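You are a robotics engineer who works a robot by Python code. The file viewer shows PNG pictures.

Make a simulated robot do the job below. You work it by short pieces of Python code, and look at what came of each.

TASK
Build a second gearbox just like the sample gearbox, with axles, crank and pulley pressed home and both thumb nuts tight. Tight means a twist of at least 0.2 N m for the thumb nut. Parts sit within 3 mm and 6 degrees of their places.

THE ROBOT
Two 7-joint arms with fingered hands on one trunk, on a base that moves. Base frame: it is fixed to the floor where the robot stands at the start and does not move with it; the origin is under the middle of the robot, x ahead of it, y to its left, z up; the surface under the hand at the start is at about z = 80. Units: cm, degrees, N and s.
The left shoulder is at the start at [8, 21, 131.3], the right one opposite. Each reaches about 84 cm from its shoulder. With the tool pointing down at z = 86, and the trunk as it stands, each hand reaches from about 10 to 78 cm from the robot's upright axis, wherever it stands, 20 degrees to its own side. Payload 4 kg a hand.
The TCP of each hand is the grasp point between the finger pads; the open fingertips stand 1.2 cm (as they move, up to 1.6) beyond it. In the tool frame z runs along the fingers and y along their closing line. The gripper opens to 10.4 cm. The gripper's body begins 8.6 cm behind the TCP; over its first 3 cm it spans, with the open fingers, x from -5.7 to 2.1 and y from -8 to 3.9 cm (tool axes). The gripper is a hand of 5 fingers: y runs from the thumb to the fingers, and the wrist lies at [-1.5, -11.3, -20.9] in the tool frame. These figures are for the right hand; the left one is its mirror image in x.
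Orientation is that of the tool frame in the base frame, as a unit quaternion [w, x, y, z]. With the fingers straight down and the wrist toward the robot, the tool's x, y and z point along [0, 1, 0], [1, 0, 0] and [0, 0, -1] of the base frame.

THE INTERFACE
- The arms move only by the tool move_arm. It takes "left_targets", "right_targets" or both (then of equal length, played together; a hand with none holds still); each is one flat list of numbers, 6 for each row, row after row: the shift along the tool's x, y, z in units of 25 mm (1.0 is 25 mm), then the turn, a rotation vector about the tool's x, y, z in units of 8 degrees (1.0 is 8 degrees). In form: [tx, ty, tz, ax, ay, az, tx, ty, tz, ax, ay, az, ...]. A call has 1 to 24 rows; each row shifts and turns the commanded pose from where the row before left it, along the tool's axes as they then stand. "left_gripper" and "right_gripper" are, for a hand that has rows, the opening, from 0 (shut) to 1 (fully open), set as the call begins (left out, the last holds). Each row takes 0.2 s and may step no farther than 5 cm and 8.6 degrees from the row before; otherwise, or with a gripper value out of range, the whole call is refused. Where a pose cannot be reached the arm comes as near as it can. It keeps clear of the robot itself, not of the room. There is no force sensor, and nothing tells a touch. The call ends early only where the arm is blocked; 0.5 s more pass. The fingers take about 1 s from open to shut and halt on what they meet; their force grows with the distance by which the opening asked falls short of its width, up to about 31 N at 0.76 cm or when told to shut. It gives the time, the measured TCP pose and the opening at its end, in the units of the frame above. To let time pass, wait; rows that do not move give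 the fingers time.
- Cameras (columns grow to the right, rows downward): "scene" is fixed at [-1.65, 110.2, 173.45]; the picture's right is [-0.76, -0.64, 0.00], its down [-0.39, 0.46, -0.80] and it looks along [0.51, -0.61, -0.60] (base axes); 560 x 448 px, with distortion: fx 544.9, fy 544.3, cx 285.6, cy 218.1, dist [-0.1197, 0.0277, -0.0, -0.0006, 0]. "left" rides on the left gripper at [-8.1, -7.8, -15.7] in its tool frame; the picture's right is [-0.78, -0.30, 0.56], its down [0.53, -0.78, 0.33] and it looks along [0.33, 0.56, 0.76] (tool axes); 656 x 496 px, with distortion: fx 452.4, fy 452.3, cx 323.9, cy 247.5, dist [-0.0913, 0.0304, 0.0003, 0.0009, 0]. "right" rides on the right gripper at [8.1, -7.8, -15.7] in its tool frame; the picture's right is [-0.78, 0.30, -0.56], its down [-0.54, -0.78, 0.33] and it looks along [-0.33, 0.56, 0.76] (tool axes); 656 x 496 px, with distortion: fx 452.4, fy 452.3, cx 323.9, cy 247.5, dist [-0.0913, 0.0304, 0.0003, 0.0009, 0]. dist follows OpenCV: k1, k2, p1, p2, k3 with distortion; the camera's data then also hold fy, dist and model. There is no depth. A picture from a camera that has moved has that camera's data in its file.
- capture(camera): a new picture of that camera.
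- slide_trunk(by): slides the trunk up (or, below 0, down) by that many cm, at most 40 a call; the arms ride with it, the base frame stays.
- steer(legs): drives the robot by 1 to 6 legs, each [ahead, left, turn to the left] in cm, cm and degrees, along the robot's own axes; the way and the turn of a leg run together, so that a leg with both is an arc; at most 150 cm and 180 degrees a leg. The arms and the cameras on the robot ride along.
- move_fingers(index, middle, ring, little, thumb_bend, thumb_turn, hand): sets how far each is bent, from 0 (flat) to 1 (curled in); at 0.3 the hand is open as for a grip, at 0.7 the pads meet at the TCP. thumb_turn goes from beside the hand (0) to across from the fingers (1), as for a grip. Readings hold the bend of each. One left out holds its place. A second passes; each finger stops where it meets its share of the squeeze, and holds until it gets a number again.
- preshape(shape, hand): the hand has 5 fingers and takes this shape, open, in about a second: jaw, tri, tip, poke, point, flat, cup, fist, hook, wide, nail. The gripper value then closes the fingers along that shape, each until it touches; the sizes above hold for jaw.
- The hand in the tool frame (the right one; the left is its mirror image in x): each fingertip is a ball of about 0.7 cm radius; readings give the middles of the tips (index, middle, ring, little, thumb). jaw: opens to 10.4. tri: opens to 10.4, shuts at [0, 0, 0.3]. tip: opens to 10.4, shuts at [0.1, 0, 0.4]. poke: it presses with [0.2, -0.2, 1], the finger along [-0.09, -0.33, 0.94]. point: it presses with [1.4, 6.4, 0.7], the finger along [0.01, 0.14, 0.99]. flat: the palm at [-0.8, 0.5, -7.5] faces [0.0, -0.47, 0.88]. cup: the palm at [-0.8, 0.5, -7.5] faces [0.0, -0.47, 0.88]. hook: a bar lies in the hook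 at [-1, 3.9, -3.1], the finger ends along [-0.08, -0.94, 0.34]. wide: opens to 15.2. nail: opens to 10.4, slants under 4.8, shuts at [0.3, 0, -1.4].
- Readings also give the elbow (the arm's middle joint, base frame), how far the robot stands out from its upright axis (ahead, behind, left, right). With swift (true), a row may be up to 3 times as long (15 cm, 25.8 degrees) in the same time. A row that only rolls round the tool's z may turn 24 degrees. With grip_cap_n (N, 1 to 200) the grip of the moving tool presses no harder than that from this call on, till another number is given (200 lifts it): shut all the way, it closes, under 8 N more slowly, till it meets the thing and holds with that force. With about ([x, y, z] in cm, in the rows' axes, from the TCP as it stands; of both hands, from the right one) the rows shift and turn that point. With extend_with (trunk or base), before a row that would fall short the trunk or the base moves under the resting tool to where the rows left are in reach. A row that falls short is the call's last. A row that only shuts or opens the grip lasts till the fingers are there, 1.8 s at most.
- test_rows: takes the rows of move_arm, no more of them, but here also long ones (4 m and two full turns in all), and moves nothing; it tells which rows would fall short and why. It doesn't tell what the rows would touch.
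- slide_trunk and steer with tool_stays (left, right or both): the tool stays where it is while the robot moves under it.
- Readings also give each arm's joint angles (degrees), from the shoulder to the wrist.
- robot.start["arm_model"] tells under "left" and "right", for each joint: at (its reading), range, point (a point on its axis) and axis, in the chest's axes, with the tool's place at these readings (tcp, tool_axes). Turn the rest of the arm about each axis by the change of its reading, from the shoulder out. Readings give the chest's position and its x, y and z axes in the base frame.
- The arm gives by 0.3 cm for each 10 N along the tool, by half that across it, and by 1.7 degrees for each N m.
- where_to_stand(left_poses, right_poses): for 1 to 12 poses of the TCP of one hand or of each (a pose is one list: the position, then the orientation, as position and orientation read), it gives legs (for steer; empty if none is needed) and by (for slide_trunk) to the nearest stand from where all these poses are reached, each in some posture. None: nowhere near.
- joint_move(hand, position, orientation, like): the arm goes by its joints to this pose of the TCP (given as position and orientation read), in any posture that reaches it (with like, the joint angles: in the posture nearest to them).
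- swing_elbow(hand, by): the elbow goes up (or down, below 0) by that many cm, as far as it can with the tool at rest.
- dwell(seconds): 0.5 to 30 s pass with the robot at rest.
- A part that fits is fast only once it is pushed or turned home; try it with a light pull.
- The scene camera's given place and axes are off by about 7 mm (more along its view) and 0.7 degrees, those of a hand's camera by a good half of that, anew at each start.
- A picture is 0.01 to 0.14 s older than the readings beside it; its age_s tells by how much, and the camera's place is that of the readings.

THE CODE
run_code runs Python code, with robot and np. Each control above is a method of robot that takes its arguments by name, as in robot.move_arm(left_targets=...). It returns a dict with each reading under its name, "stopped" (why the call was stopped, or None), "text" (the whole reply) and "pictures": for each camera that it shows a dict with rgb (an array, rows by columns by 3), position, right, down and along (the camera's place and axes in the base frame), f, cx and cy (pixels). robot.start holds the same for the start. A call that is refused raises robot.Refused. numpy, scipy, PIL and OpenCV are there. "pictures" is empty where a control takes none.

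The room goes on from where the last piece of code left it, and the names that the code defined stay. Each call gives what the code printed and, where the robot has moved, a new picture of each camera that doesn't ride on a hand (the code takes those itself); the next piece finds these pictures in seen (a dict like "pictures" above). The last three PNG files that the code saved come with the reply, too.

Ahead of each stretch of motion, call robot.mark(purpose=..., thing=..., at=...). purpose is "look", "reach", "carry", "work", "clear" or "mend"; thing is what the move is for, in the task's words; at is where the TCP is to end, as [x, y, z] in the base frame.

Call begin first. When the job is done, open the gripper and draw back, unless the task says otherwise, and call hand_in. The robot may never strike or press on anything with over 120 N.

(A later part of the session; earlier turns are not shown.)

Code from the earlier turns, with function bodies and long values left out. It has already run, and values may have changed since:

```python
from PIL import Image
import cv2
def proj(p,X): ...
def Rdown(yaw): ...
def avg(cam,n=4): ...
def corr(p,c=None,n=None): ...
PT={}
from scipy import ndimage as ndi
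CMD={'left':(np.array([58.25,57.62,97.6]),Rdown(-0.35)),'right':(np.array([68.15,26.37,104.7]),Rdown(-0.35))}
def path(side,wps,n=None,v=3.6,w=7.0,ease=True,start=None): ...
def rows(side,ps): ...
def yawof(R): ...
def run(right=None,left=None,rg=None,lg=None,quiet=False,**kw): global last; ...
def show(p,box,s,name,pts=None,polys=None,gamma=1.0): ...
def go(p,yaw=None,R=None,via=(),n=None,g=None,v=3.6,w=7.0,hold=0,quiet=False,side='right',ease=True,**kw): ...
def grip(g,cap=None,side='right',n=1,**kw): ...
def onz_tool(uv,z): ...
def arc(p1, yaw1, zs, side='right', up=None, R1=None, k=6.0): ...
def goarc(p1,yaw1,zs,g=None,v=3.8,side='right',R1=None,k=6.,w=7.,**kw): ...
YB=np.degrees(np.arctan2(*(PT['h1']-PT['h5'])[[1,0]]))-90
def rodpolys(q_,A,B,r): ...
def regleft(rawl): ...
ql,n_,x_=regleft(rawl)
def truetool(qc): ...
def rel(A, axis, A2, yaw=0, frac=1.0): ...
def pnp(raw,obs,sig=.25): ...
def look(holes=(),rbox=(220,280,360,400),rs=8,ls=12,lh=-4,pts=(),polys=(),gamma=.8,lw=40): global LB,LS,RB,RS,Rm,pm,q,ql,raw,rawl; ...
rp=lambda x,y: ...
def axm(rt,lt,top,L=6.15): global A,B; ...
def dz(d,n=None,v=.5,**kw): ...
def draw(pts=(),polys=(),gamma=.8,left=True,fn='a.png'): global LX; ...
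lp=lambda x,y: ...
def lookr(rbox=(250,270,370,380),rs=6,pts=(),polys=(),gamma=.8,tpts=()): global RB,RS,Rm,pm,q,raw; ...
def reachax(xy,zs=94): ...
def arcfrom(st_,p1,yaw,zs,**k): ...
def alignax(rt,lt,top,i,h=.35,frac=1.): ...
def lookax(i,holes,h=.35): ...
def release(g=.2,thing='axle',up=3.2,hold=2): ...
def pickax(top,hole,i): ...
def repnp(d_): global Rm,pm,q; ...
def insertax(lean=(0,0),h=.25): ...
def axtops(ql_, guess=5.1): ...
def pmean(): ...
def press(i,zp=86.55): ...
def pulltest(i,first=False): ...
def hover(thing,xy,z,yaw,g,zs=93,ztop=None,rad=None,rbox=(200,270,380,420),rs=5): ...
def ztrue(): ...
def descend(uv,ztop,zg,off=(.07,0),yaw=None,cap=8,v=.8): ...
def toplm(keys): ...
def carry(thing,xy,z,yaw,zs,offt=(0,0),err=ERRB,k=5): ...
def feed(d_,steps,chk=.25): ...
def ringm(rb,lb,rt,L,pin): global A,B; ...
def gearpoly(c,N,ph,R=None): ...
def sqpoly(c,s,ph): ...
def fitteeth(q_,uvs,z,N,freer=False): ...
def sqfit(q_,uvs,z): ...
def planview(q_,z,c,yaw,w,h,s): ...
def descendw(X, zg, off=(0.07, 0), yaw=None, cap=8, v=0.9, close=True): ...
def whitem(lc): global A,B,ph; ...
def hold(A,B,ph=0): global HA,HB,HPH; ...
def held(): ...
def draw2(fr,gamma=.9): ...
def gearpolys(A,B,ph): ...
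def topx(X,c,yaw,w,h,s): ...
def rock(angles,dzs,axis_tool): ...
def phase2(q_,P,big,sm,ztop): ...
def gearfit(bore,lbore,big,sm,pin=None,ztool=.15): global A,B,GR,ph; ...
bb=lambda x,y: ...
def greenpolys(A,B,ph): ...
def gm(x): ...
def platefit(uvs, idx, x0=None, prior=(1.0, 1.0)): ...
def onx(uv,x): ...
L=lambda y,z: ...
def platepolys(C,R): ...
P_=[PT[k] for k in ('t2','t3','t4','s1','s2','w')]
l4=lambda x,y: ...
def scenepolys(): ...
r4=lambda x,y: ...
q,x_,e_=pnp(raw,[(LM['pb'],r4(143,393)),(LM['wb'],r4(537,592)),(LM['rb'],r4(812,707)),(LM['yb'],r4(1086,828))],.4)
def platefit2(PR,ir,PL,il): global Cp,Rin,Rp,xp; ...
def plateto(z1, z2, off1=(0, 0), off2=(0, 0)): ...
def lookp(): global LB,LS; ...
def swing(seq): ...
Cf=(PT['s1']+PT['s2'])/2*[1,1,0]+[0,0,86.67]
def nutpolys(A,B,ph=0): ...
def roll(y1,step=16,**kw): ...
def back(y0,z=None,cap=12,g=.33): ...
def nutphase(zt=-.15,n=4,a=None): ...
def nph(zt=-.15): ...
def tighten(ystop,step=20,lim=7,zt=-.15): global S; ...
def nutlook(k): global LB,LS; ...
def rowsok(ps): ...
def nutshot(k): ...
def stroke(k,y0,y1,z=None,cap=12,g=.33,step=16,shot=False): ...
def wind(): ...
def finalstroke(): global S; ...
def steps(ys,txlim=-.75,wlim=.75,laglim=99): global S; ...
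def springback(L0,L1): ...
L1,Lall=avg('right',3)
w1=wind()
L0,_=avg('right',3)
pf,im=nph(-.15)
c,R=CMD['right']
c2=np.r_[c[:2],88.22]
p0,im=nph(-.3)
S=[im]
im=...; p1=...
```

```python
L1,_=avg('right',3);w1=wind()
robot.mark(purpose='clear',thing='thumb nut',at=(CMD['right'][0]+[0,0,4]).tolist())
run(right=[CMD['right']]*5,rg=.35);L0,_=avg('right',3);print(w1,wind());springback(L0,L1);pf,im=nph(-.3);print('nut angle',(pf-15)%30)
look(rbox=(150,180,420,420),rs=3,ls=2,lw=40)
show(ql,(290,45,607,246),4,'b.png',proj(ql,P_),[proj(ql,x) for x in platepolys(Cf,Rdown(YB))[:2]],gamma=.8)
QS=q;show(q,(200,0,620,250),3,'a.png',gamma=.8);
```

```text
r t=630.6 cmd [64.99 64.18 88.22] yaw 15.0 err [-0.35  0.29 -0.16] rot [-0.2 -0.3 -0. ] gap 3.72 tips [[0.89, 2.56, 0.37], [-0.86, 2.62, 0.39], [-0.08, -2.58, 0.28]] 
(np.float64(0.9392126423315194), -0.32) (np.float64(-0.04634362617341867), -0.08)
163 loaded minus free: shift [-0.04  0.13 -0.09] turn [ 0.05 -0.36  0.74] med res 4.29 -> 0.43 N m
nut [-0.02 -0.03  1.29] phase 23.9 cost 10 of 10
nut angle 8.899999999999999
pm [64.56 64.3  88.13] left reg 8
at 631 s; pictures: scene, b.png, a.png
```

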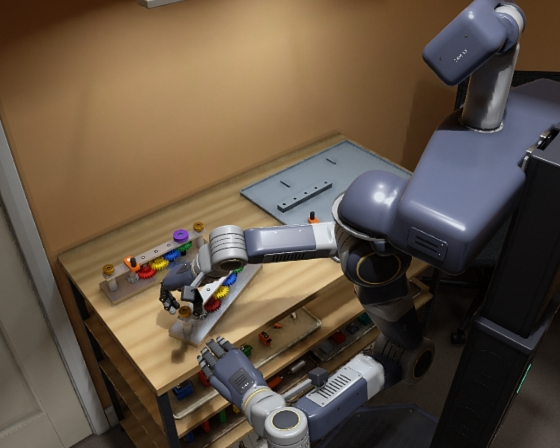

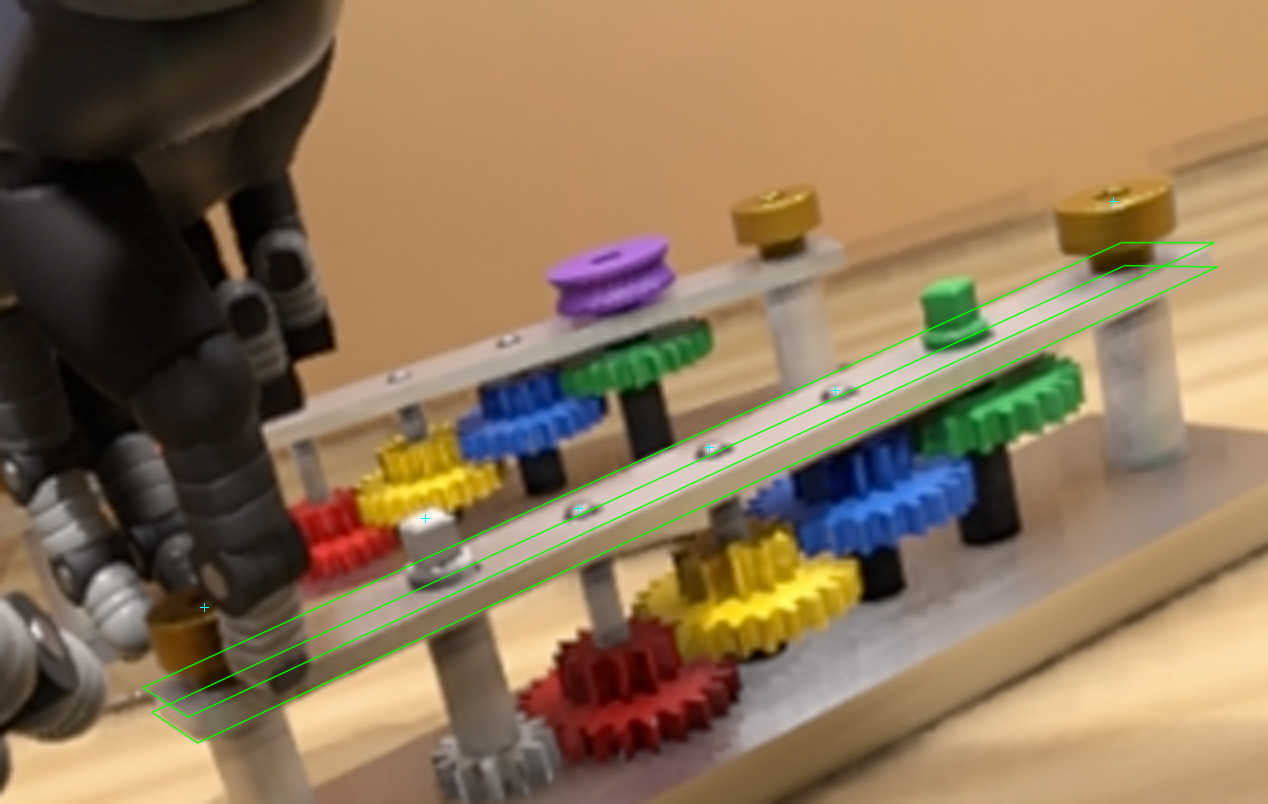

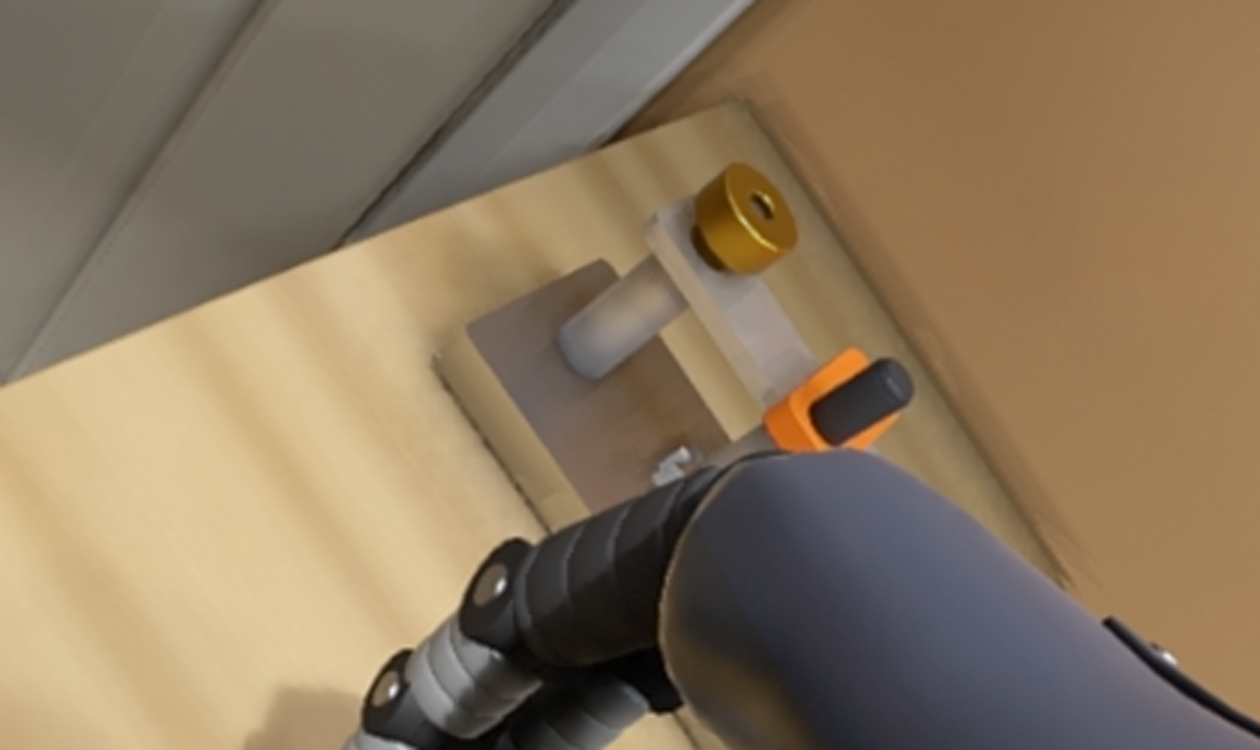

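```python
c,R=CMD['right'];tp=np.array([67.0,14.7,85.2])
run(right=[(c+[0,0,z],R) for z in (.6,2.)],quiet=True)
ps=path('right',arc(tp,-109,93,k=6),v=3.8,w=7)
pl=np.r_[PT['h1'][:2]+[.3,-.1],88.4]
print(len(ps),robot.test_rows(right_targets=rows('right',ps[1::2]+[ps[-1],(tp-[0,0,3.7],Rdown(-109)),(np.array([67,30,94.]),Rdown(-30)),(np.array([66,50,94.]),Rdown(60)),(pl+[0,0,4],Rdown(103)),(pl-[0,0,1],Rdown(103))]))['text'][:300])
hover('crank',tp[:2],85.2,-109,.34,zs=93,ztop=81.1,rad=.5,rbox=(170,220,390,420),rs=5)
```

```text
21 every row is in reach
right fingertips at the last pose, as now bent (base frame): [[64.4, 61.3, 86.9], [66.1, 61.8, 86.9], [68.4, 59.0, 92.9], [69.5, 59.2, 93.5], [66.5, 56.6, 87.0]]
r t=636.6 cmd [67.  14.7 85.2] yaw -109.0 err [-0.13  0.02  0.22] rot [-0.4 -0.1  0.2] gap 3.64 tips [[0.89, 2.56, 0.37], [-0.94, 2.46, 0.36], [-0.08, -2.58, 0.28]] 
pm [66.9  14.72 85.31]
at 637 s; pictures: scene, a.png
```

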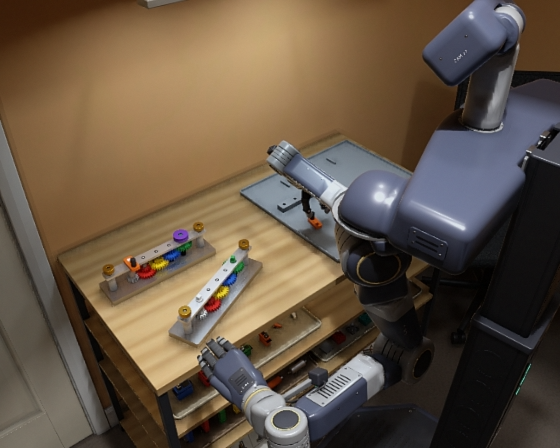

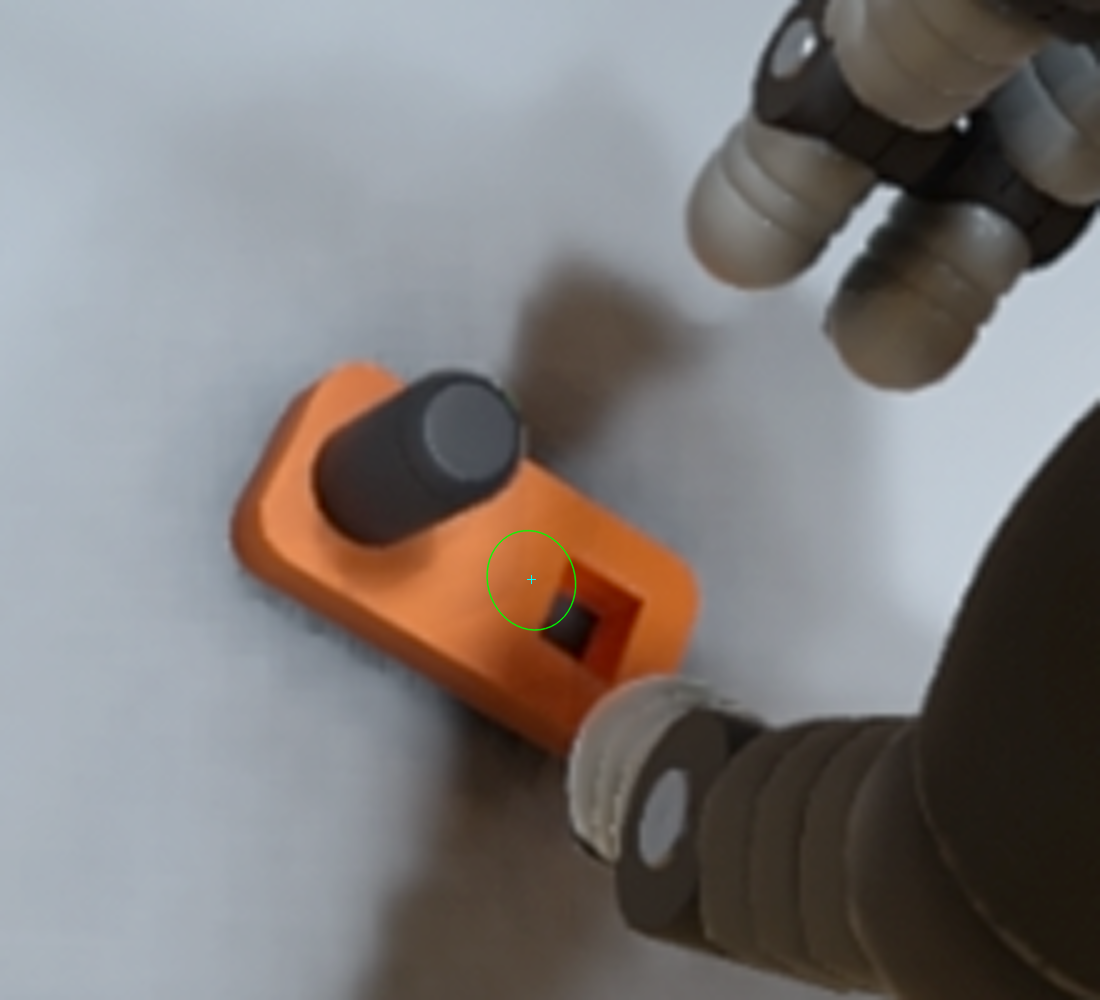

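```python
zt=ztrue();print(zt)
hc=[(568,553),(644,597),(614,686),(538,640)]
for h in (.8,.9,1.0):
    T=lambda u,z:onz_tool(rp(*u),zt-80.25-z)
    X=np.array([T(u,h) for u in hc]);print(h,'hole',X.mean(0),np.linalg.norm(X-np.roll(X,1,0),axis=1),'top corner',X[1],'bottom corner',T((600,618),0),'knob base',T((372,481),h),'top',T((473,430),h+2))
T=lambda u,z:onz_tool(rp(*u),zt-80.25-z)
for u in [(400,381),(530,460),(680,558),(698,610),(683,668),(300,580),(480,680),(268,500),(318,392)]: print(u,T(u,.9))
print('bottom edge',T((270,585),0),T((540,742),0))
Image.fromarray(planview(q,81.15,(67.8,14.5),-109,9,6,110)).save('b.png')
```

```text
85.30978917439158
0.8 hole [-0.7  -0.07  4.26] [0.97 0.97 1.   0.96] top corner [-1.16  0.43  4.26] bottom corner [-1.14  0.32  5.06] knob base [2.01 0.03 4.26] top [1.94 0.12 2.26]
0.9 hole [-0.66 -0.11  4.16] [0.97 0.96 1.   0.95] top corner [-1.12  0.38  4.16] bottom corner [-1.14  0.32  5.06] knob base [ 2.04 -0.01  4.16] top [1.97 0.07 2.16]
1.0 hole [-0.61 -0.15  4.06] [0.96 0.96 0.99 0.95] top corner [-1.07  0.34  4.06] bottom corner [-1.14  0.32  5.06] knob base [ 2.07 -0.05  4.06] top [2.   0.03 2.06]
(400, 381) [2.2  1.06 4.16]
(530, 460) [0.61 1.05 4.16]
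(680, 558) [-1.35  0.97  4.16]
(698, 610) [-1.75  0.56  4.16]
(683, 668) [-1.81 -0.08  4.16]
(300, 580) [ 2.28 -1.23  4.16]
(480, 680) [ 0.21 -1.23  4.16]
(268, 500) [ 2.89 -0.7   4.16]
(318, 392) [2.91 0.51 4.16]
bottom edge [ 2.27 -1.11  5.06] [-1.   -1.18  5.06]
at 637 s; pictures: b.png
```

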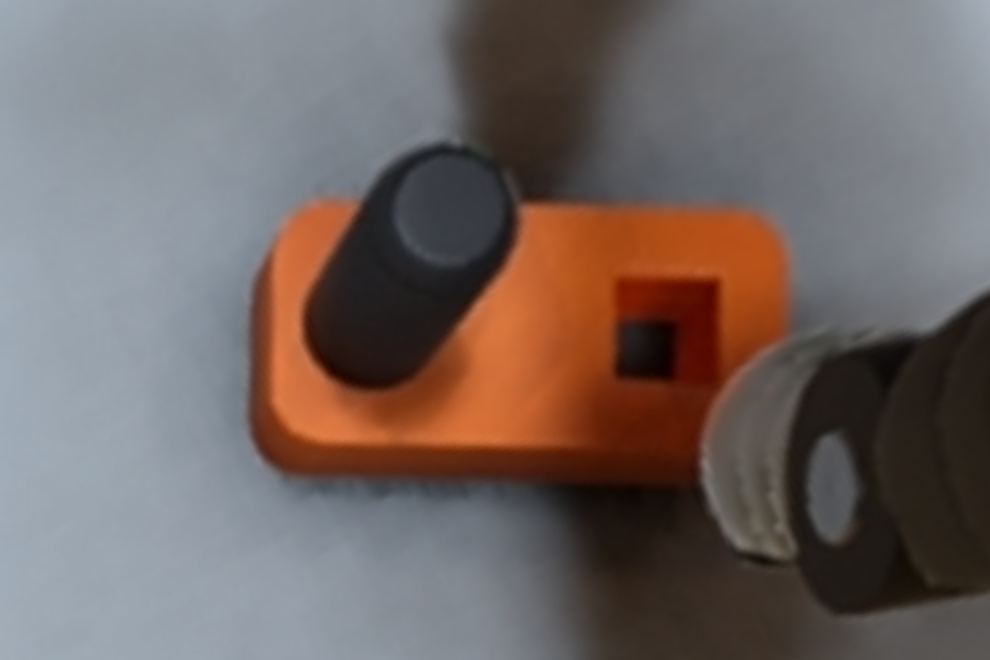

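```python
c,R=CMD['right'];R2=Rdown(-110.3);p=c+R@[-.26,0,0]-[0,0,3.7]
robot.mark(purpose='reach',thing='crank',at=p.tolist())
run(right=[(c+(p-c)*[min(1,2*f),min(1,2*f),f],R2) for f in (.25,.55,.8,.93,1)])
run(right=[(p,R2)]*7,rg=0,grip_cap_n=15)
lookr(rbox=(190,220,400,400),rs=5)
```

```text
r t=637.9 cmd [66.75 14.78 81.5 ] yaw -110.3 err [-0.05  0.23  0.17] rot [-0.3 -0.3  0.2] gap 3.64 tips [[0.89, 2.56, 0.37], [-0.94, 2.46, 0.36], [-0.08, -2.58, 0.28]] 
r t=640.3 cmd [66.75 14.78 81.5 ] yaw -110.3 err [-0.2   0.12  0.1 ] rot [-0.3 -0.3  0.3] gap 1.64 tips [[0.92, 1.37, 0.47], [-0.91, 1.31, 0.37], [-0.05, -1.79, 0.32]] 
pm [66.46 14.82 81.67]
at 640 s; pictures: scene, a.png
```

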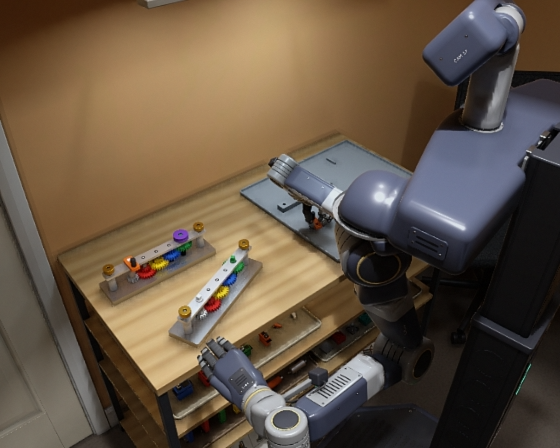

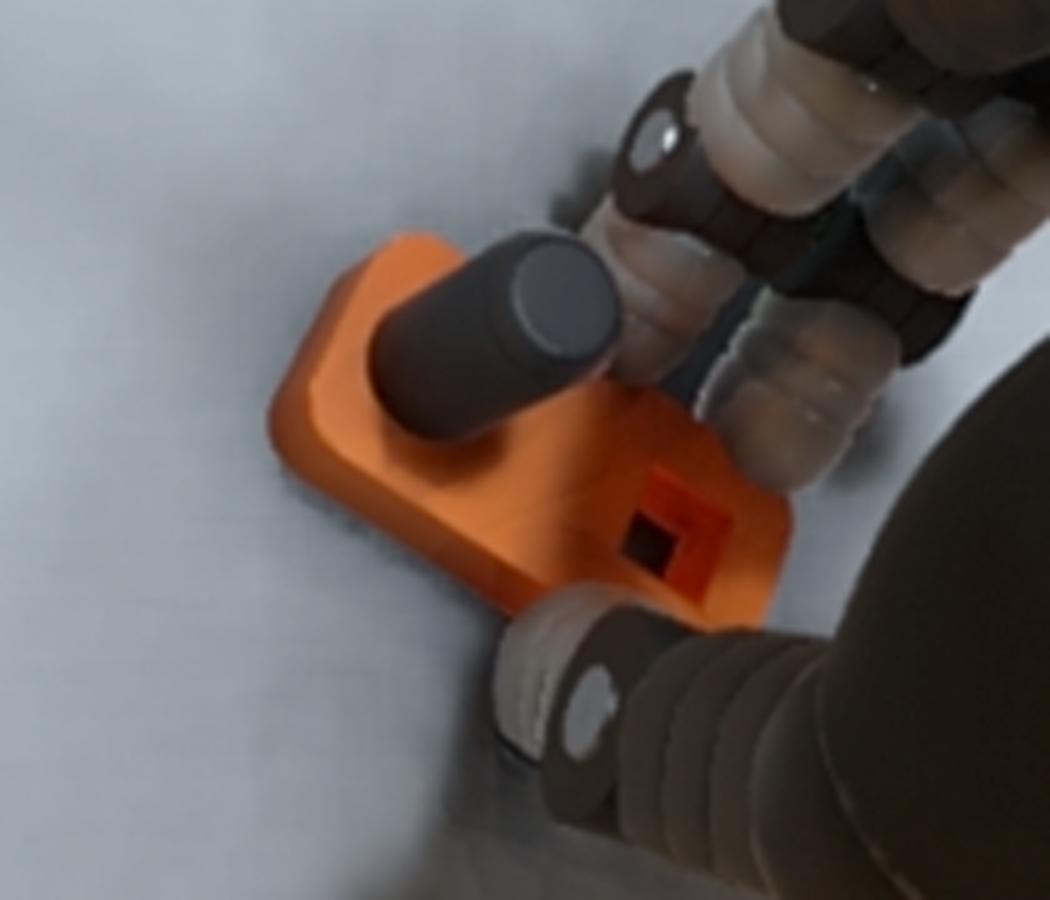

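```python
robot.mark(purpose='carry',thing='crank',at=[65.8,58.9,90.4])
c,R=CMD['right'];run(right=[(c+[0,0,z],R) for z in (.4,1.,1.5)])
lookr(rbox=(190,220,400,400),rs=5)
```

```text
r t=641.2 cmd [66.75 14.78 83.  ] yaw -110.3 err [-0.2   0.09  0.13] rot [-0.3 -0.3  0.3] gap 1.61 tips [[0.92, 1.37, 0.47], [-0.91, 1.31, 0.37], [-0.05, -1.79, 0.32]] 
pm [66.55 14.94 83.13]
at 641 s; pictures: scene, a.png
```

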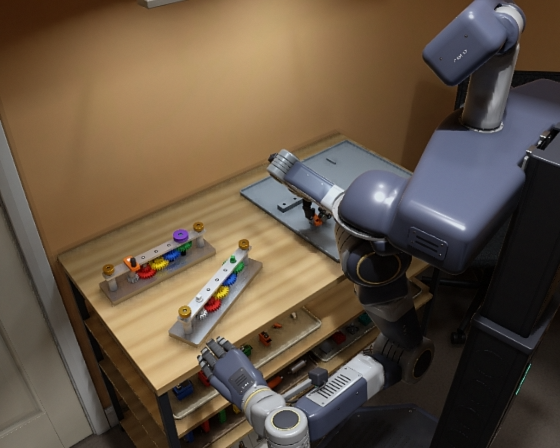

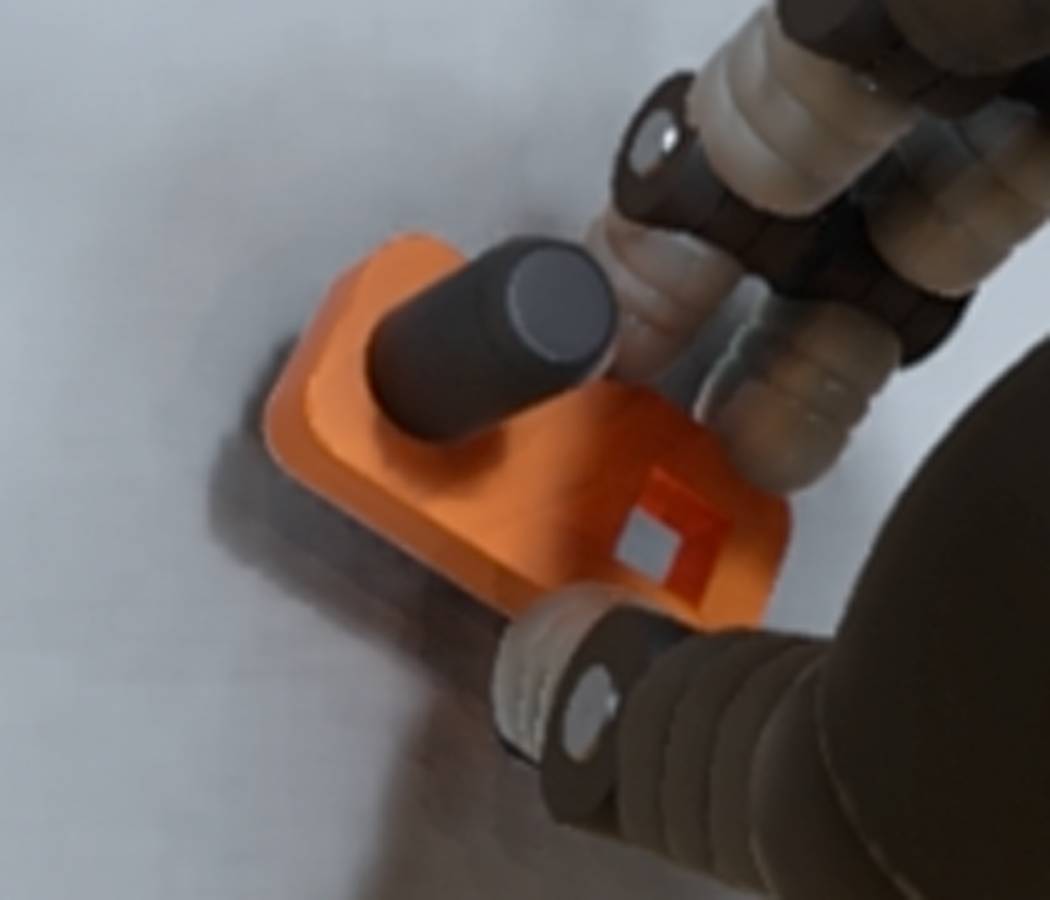

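```python
hc=[(652,462),(733,518),(700,611),(614,557)]
X=np.array([onz_tool(rp(*u),.5) for u in hc]);hcT=X.mean(0);kb=onz_tool(rp(437,367),.5);kt=onz_tool(rp(560,302),-1.5)
ang=np.degrees(np.arctan2(*(kb-hcT)[[1,0]]));print(hcT,np.linalg.norm(X-np.roll(X,1,0),axis=1),kb,kt,ang)
y1=YB+90+ang-1.5;tp=np.r_[PT['h1'][:2],90.5]-Rdown(y1)@(hcT*[1,1,0])-np.array([-.35,-.03,0]);y0=yawof(CMD['right'][1])
wp=arc(tp,0,94.5,k=6);Pw=np.array([CMD['right'][0]]+[w[0] for w in wp]);L=np.cumsum(np.linalg.norm(np.diff(Pw,axis=0),axis=1));L/=L[-1]
wp=[(w[0],Rdown(y0+(y1-y0)*f)) for w,f in zip(wp,L)]
# the straight middle stretch turns by more than 90 degrees: split it
mid=[(wp[5][0]+(wp[6][0]-wp[5][0])*s,Rdown(y0+(y1-y0)*(L[5]+(L[6]-L[5])*s))) for s in (.25,.5,.75)]
ps=path('right',wp[:6]+mid+wp[6:],v=3.8,w=7.4);print(len(ps),y1,tp)
print(robot.test_rows(right_targets=rows('right',ps[1::2]+ps[-1:]))['text'][:200])
robot.mark(purpose='carry',thing='crank',at=tp.tolist())
run(right=ps[:18],quiet=True);run(right=ps[18:])
look(rbox=(130,150,410,496),rs=3,ls=9,lh=-2,lw=45,pts=[PT[k] for k in ('t2','t3','w','wp')]+[PT['s1']+[0,0,.24]])
```

```text
[-0.43 -0.1   0.5 ] [0.98 0.95 0.95 0.97] [2.23 0.1  0.5 ] [ 2.22  0.1  -1.5 ] 4.1633575535337215
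34 106.10836478265543 [65.75 59.02 90.5 ]
every row is in reach
right fingertips at the last pose, as now bent (base frame): [[64.1, 60.3, 90.0], [65.8, 60.7, 90.0], [67.8, 59.6, 97.0], [69.0, 59.8, 97.5], [65.8, 57.5, 90.1]]
r t=649.3 cmd [65.75 59.02 90.5 ] yaw 106.1 err [-0.34  0.11 -0.27] rot [-0.5 -0.4  0.1] gap 0.01 tips [[0.87, 0.46, 0.32], [-0.77, 0.3, 0.3], [0.03, -0.2, 0.2]] 
pm [65.36 58.99 90.37] left reg 9
at 649 s; pictures: scene, a.png
```

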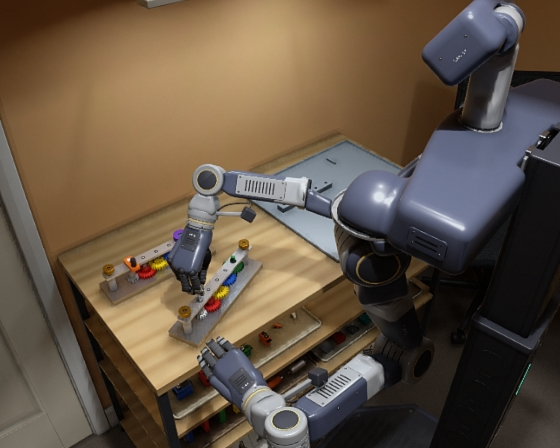

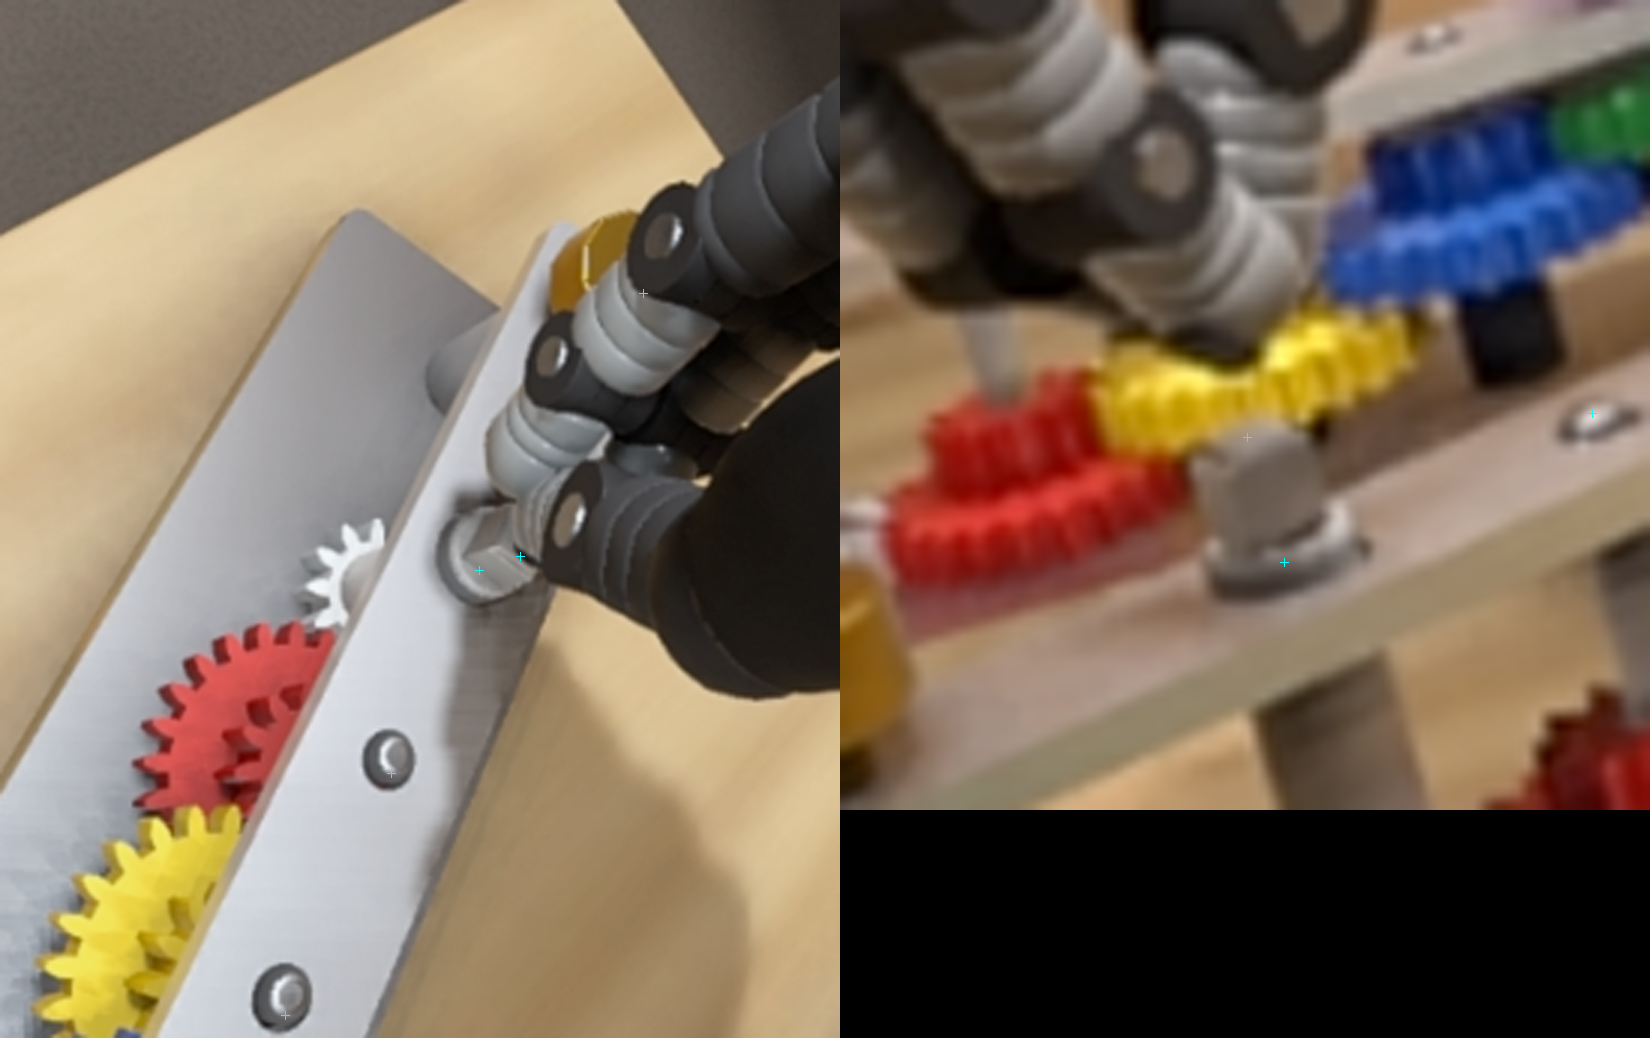

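```python
sc,_=avg('scene',6)
Image.fromarray(cv2.resize(sc['rgb'][120:448,60:460],None,fx=3.5,fy=3.5,interpolation=cv2.INTER_CUBIC)).save('a.png')
Image.fromarray(np.hstack([q['rgb'],ql['rgb']])).save('b.png')
for nm,im in (('scene',sc),('right',q),('left',ql)):
    hsv=cv2.cvtColor(im['rgb'],cv2.COLOR_RGB2HSV);m=(hsv[...,0]>5)&(hsv[...,0]<14)&(hsv[...,1]>185)&(hsv[...,2]>140)
    l,n=ndi.label(m);print(nm,[(np.round(ndi.center_of_mass(l==i)[::-1]).tolist(),int((l==i).sum())) for i in range(1,n+1) if (l==i).sum()>3])
```

```text
scene [([132.0, 266.0], 58)]
right [([200.0, 420.0], 9), ([528.0, 489.0], 251)]
left [([334.0, 154.0], 171), ([304.0, 160.0], 17), ([383.0, 176.0], 8), ([648.0, 324.0], 276), ([507.0, 357.0], 78)]
at 649 s; pictures: a.png, b.png
```

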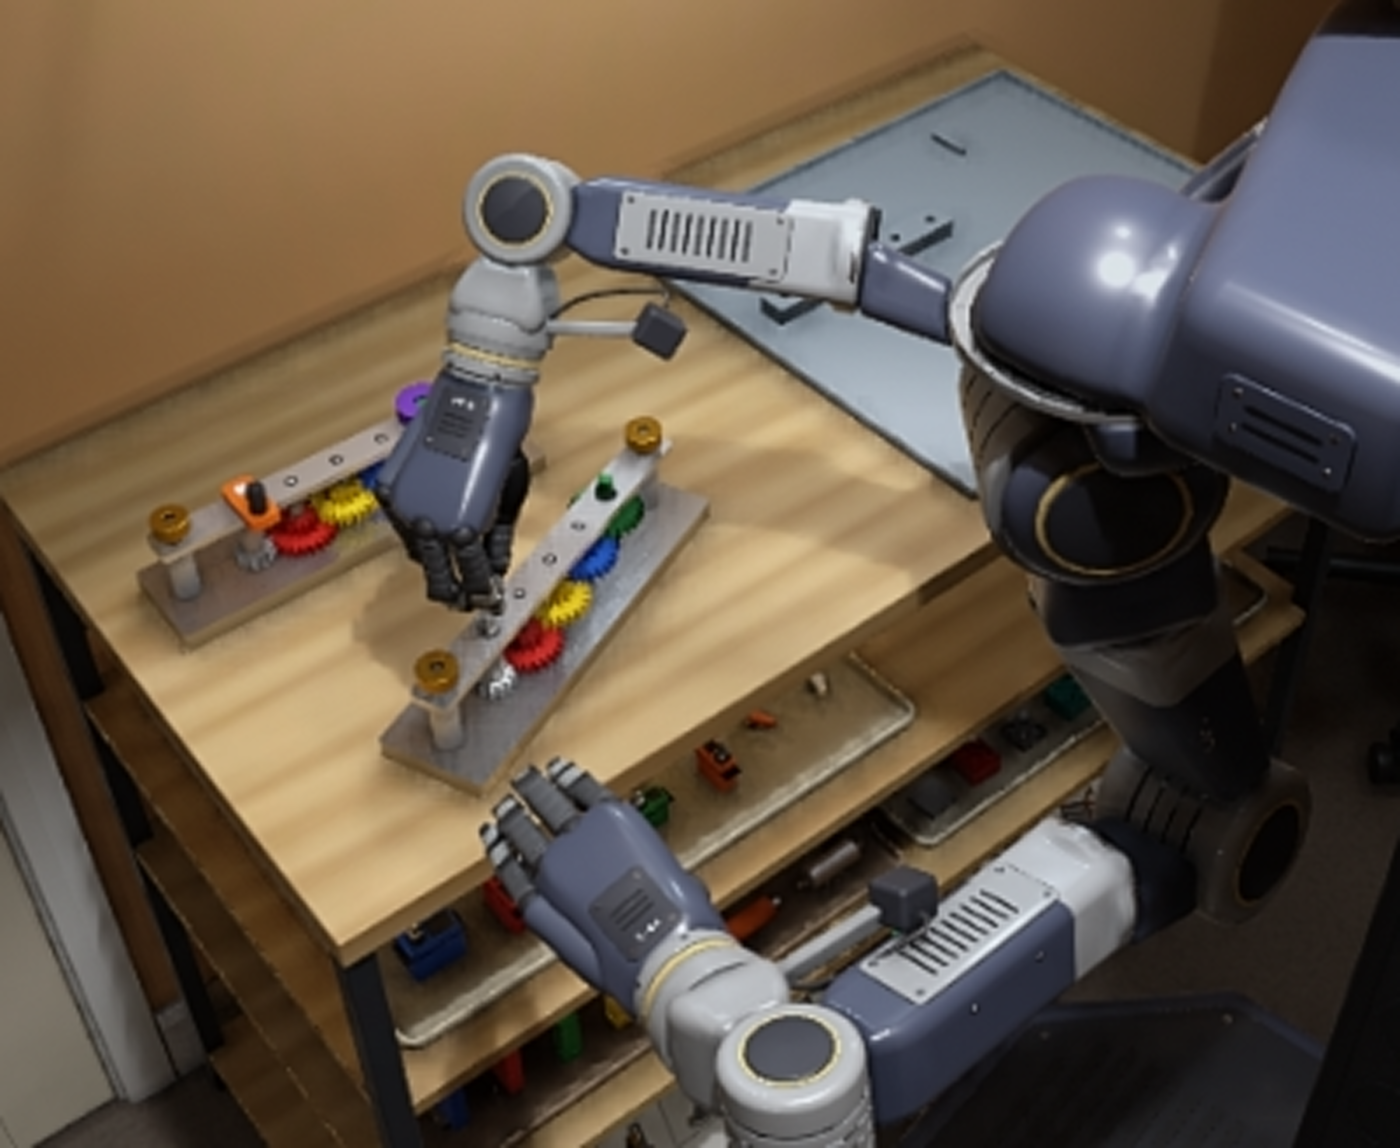

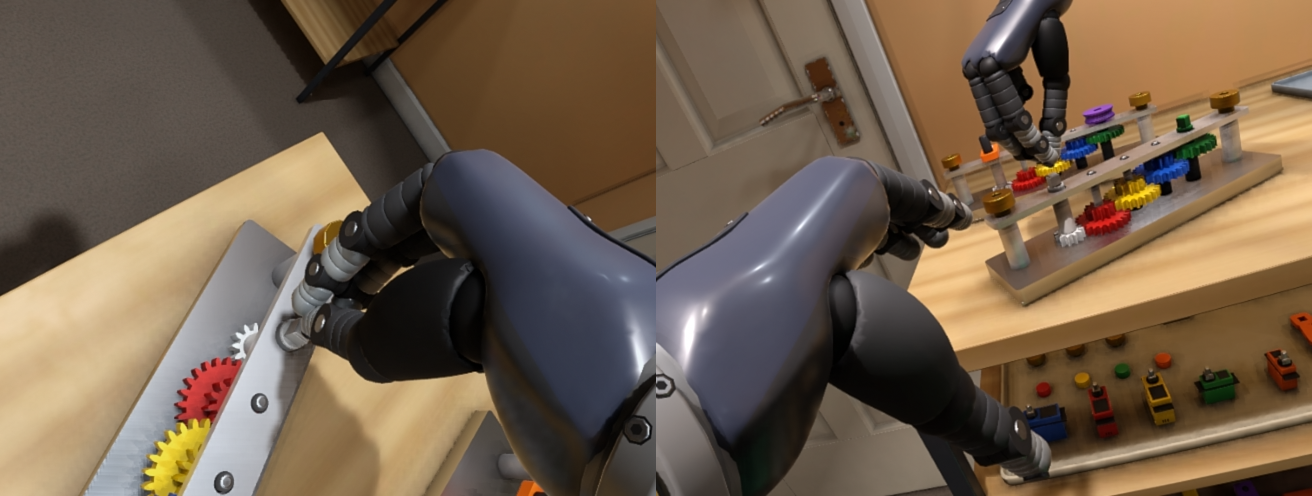

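```python
tp=np.array([66.,8.,98.]);robot.mark(purpose='mend',thing='crank',at=tp.tolist())
goarc(tp,-10,97,g=.34,k=6)
raw,_=avg('right');q=corr(raw);sc,_=avg('scene',4)
Image.fromarray(cv2.resize(q['rgb'],None,fx=2,fy=2,interpolation=cv2.INTER_CUBIC)).save('a.png')
Image.fromarray(cv2.resize(sc['rgb'][120:448,60:460],None,fx=3,fy=3,interpolation=cv2.INTER_CUBIC)).save('b.png')
```

```text
r t=653.8 cmd [66.  8. 98.] yaw -10.0 err [-0.1   0.28  0.07] rot [-0.  -0.2  0.3] gap 3.37 tips [[0.77, 2.43, 0.43], [-0.92, 2.54, 0.39], [-0.04, -2.58, 0.27]]
at 654 s; pictures: scene, a.png, b.png
```

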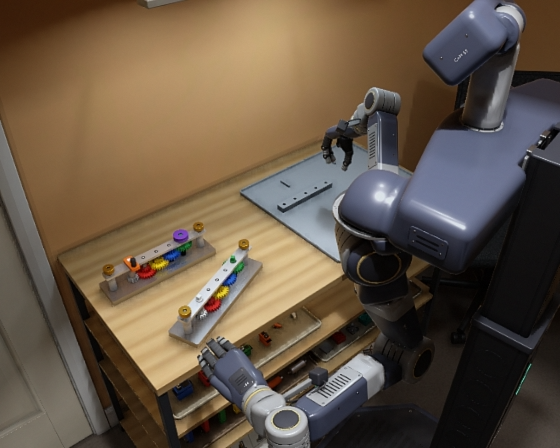

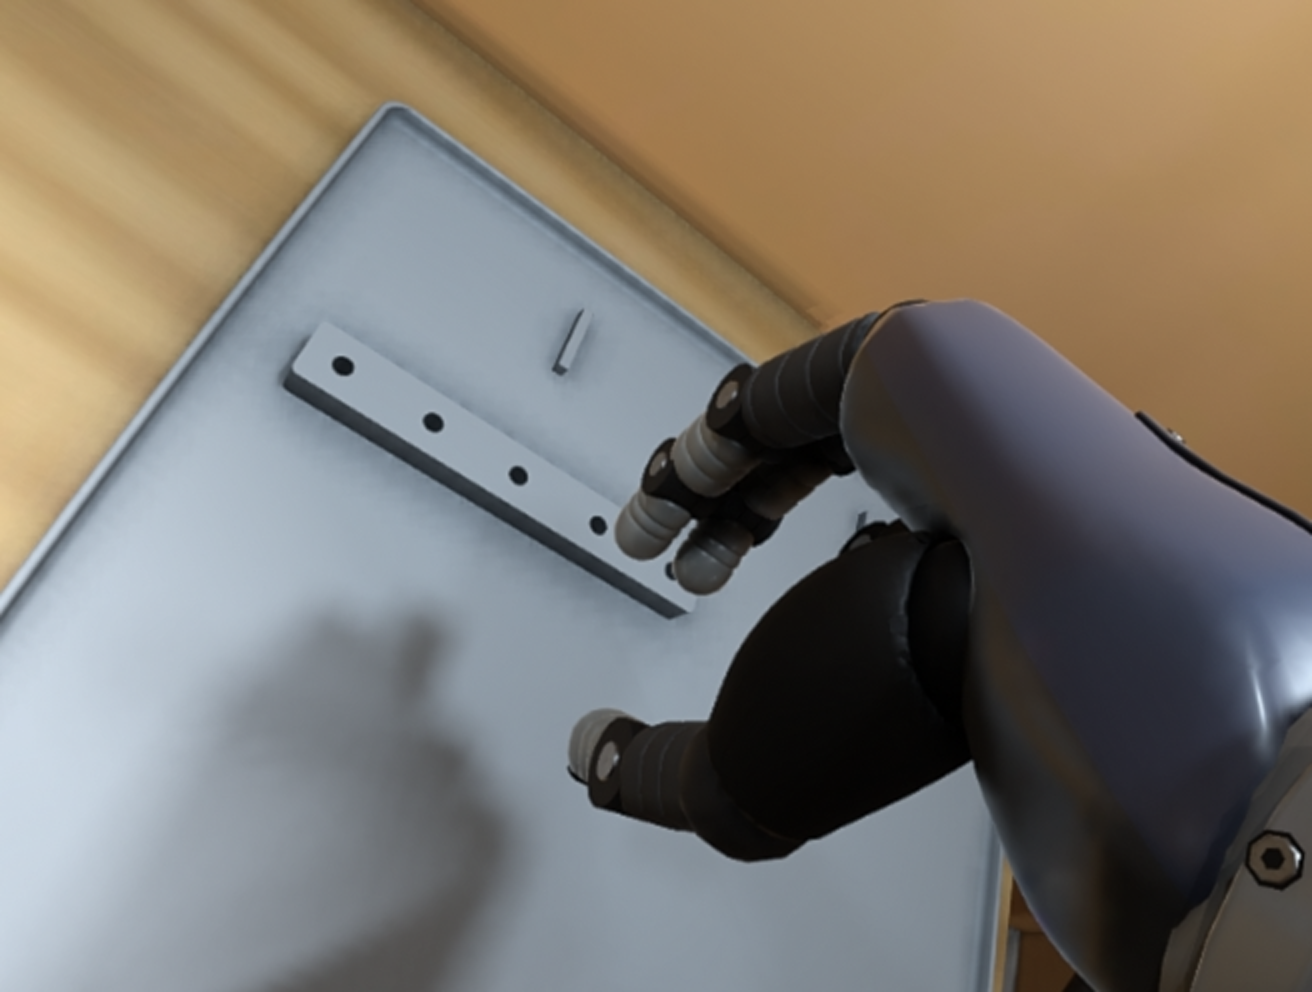

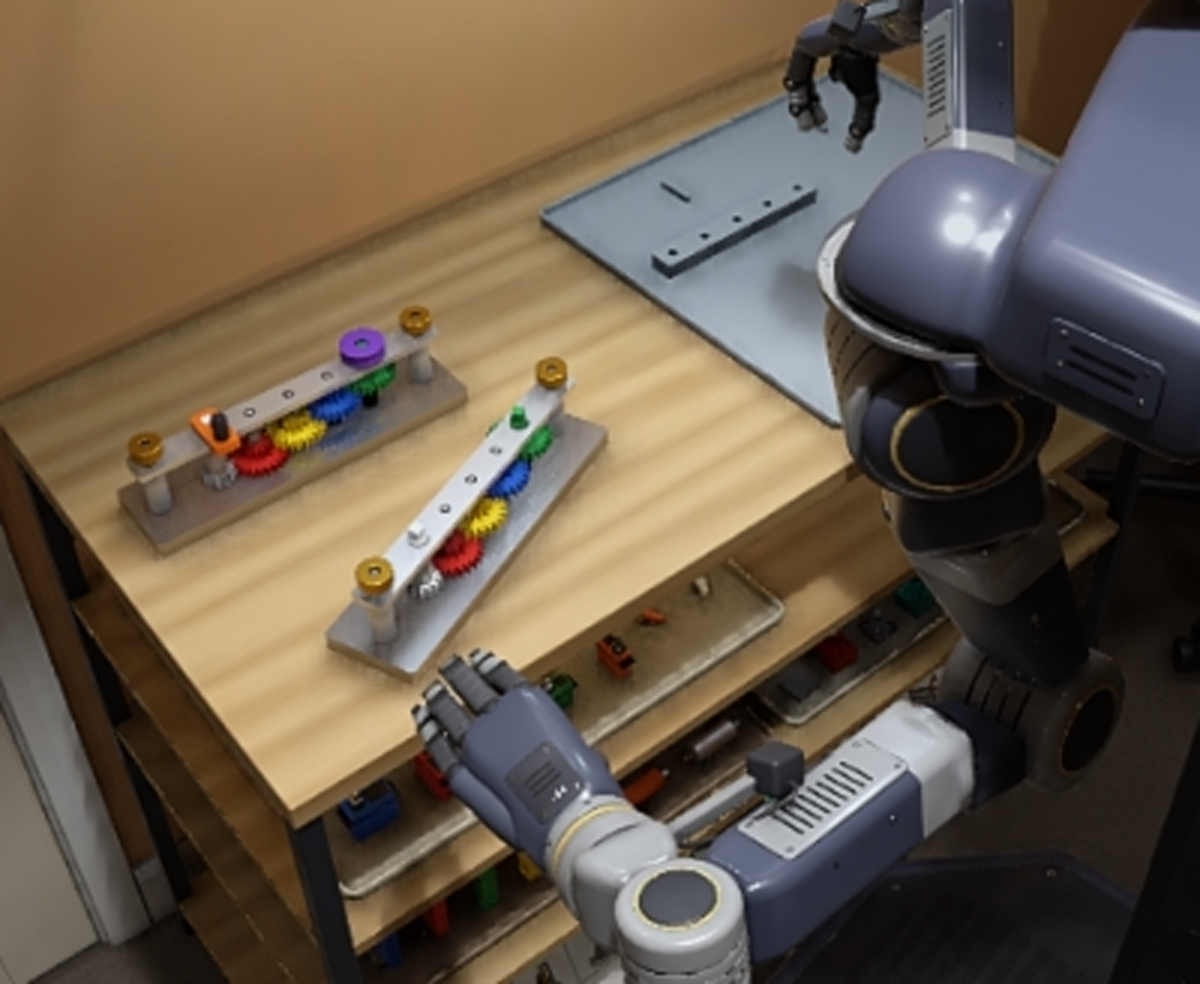

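```python
def topv(c,z=80.3,ctr=(66,22),w=110,h=64,s=9):
    u=np.arange(w/2,-w/2,-1/s);v=np.arange(h/2,-h/2,-1/s);Vv,U=np.meshgrid(v,u,indexing='ij');X=np.c_[Vv.ravel(),U.ravel(),0*U.ravel()]+[ctr[0],ctr[1],z]
    d=X-c['position'];dep=d@c['along'];ok=(dep>1)&(np.linalg.norm(d,axis=1)/np.maximum(dep,1e-3)<1.45)
    uv=proj(c,X);uv[~ok]=-10;uv=uv.reshape(U.shape+(2,)).astype(np.float32);return cv2.remap(c['rgb'],uv[...,0],uv[...,1],cv2.INTER_LINEAR)
scc=corr(sc)
Image.fromarray(np.vstack([topv(scc),topv(q)])).save('a.png')
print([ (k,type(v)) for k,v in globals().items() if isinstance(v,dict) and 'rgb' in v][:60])
```

```text
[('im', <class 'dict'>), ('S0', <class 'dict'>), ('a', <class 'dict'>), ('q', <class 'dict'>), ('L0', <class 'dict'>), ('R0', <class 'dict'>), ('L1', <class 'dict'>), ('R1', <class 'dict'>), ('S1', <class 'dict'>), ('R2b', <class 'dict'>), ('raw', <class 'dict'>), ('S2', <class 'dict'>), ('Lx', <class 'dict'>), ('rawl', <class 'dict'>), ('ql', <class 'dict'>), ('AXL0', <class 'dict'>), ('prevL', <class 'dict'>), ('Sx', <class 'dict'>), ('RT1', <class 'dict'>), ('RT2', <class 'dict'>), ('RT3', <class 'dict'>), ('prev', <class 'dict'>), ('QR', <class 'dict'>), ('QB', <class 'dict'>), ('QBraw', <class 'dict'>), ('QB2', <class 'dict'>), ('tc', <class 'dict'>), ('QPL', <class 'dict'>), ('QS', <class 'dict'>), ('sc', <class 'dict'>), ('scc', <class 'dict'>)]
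at 654 s; pictures: a.png
```

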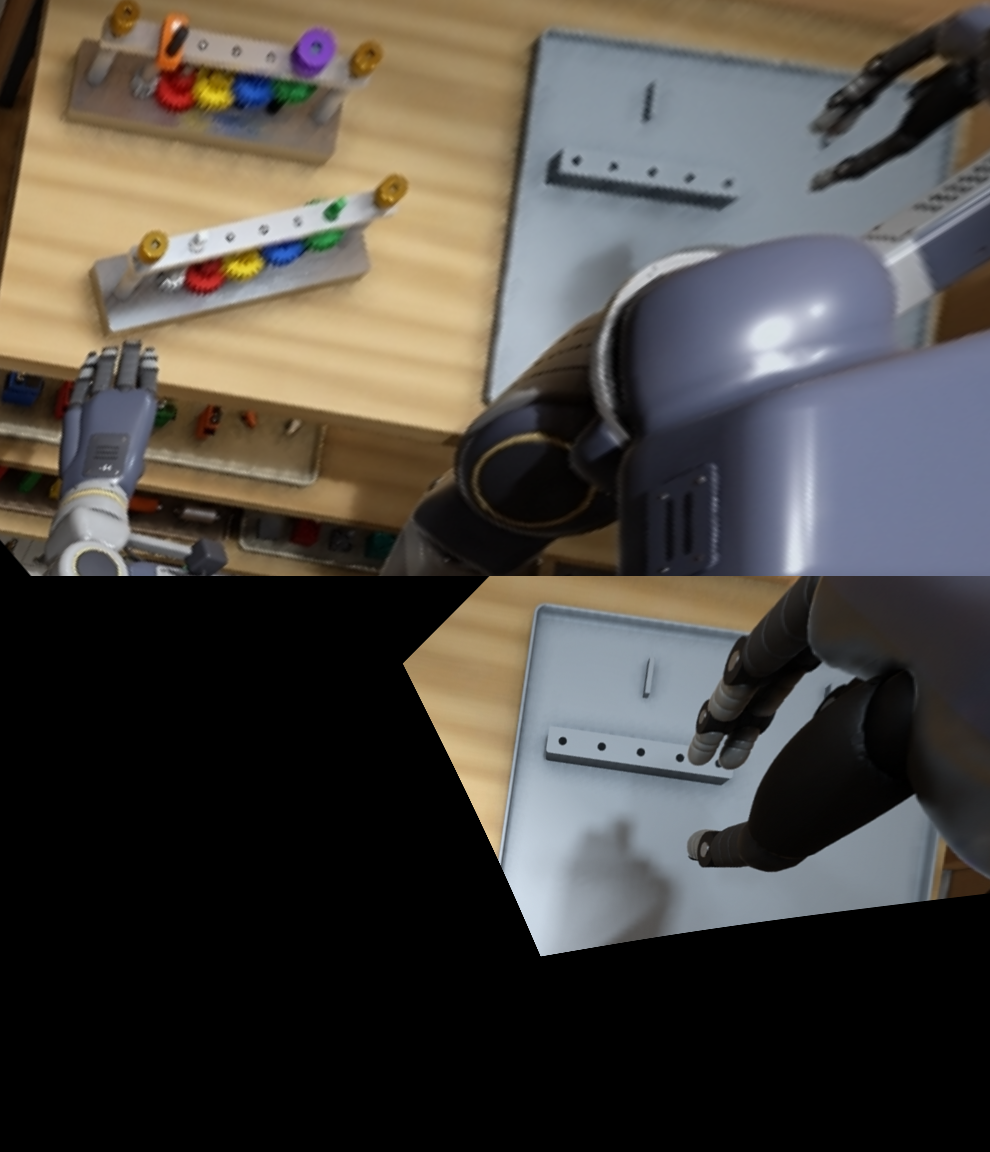

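```python
tp=np.array([51.,6.,97.]);robot.mark(purpose='mend',thing='crank',at=tp.tolist())
print(robot.test_rows(right_targets=rows('right',[(tp,Rdown(-20))]))['text'][:150])
go(tp,-20)
raw,_=avg('right');q=corr(raw)
Image.fromarray(cv2.resize(q['rgb'],None,fx=2,fy=2,interpolation=cv2.INTER_CUBIC)).save('a.png')
```

```text
right hand would fall short: row 1 (row 1: the arm would meet the robot's body; short by 1.4 cm and 1.0 degrees; the last pose is in reach with the tr
r t=655.4 cmd [51.  6. 97.] yaw -20.0 err [1.3  0.31 0.23] rot [-0.3 -0.2  0.9] gap 3.37 tips [[0.77, 2.43, 0.43], [-0.92, 2.54, 0.39], [-0.04, -2.58, 0.27]]
at 655 s; pictures: scene, a.png
```

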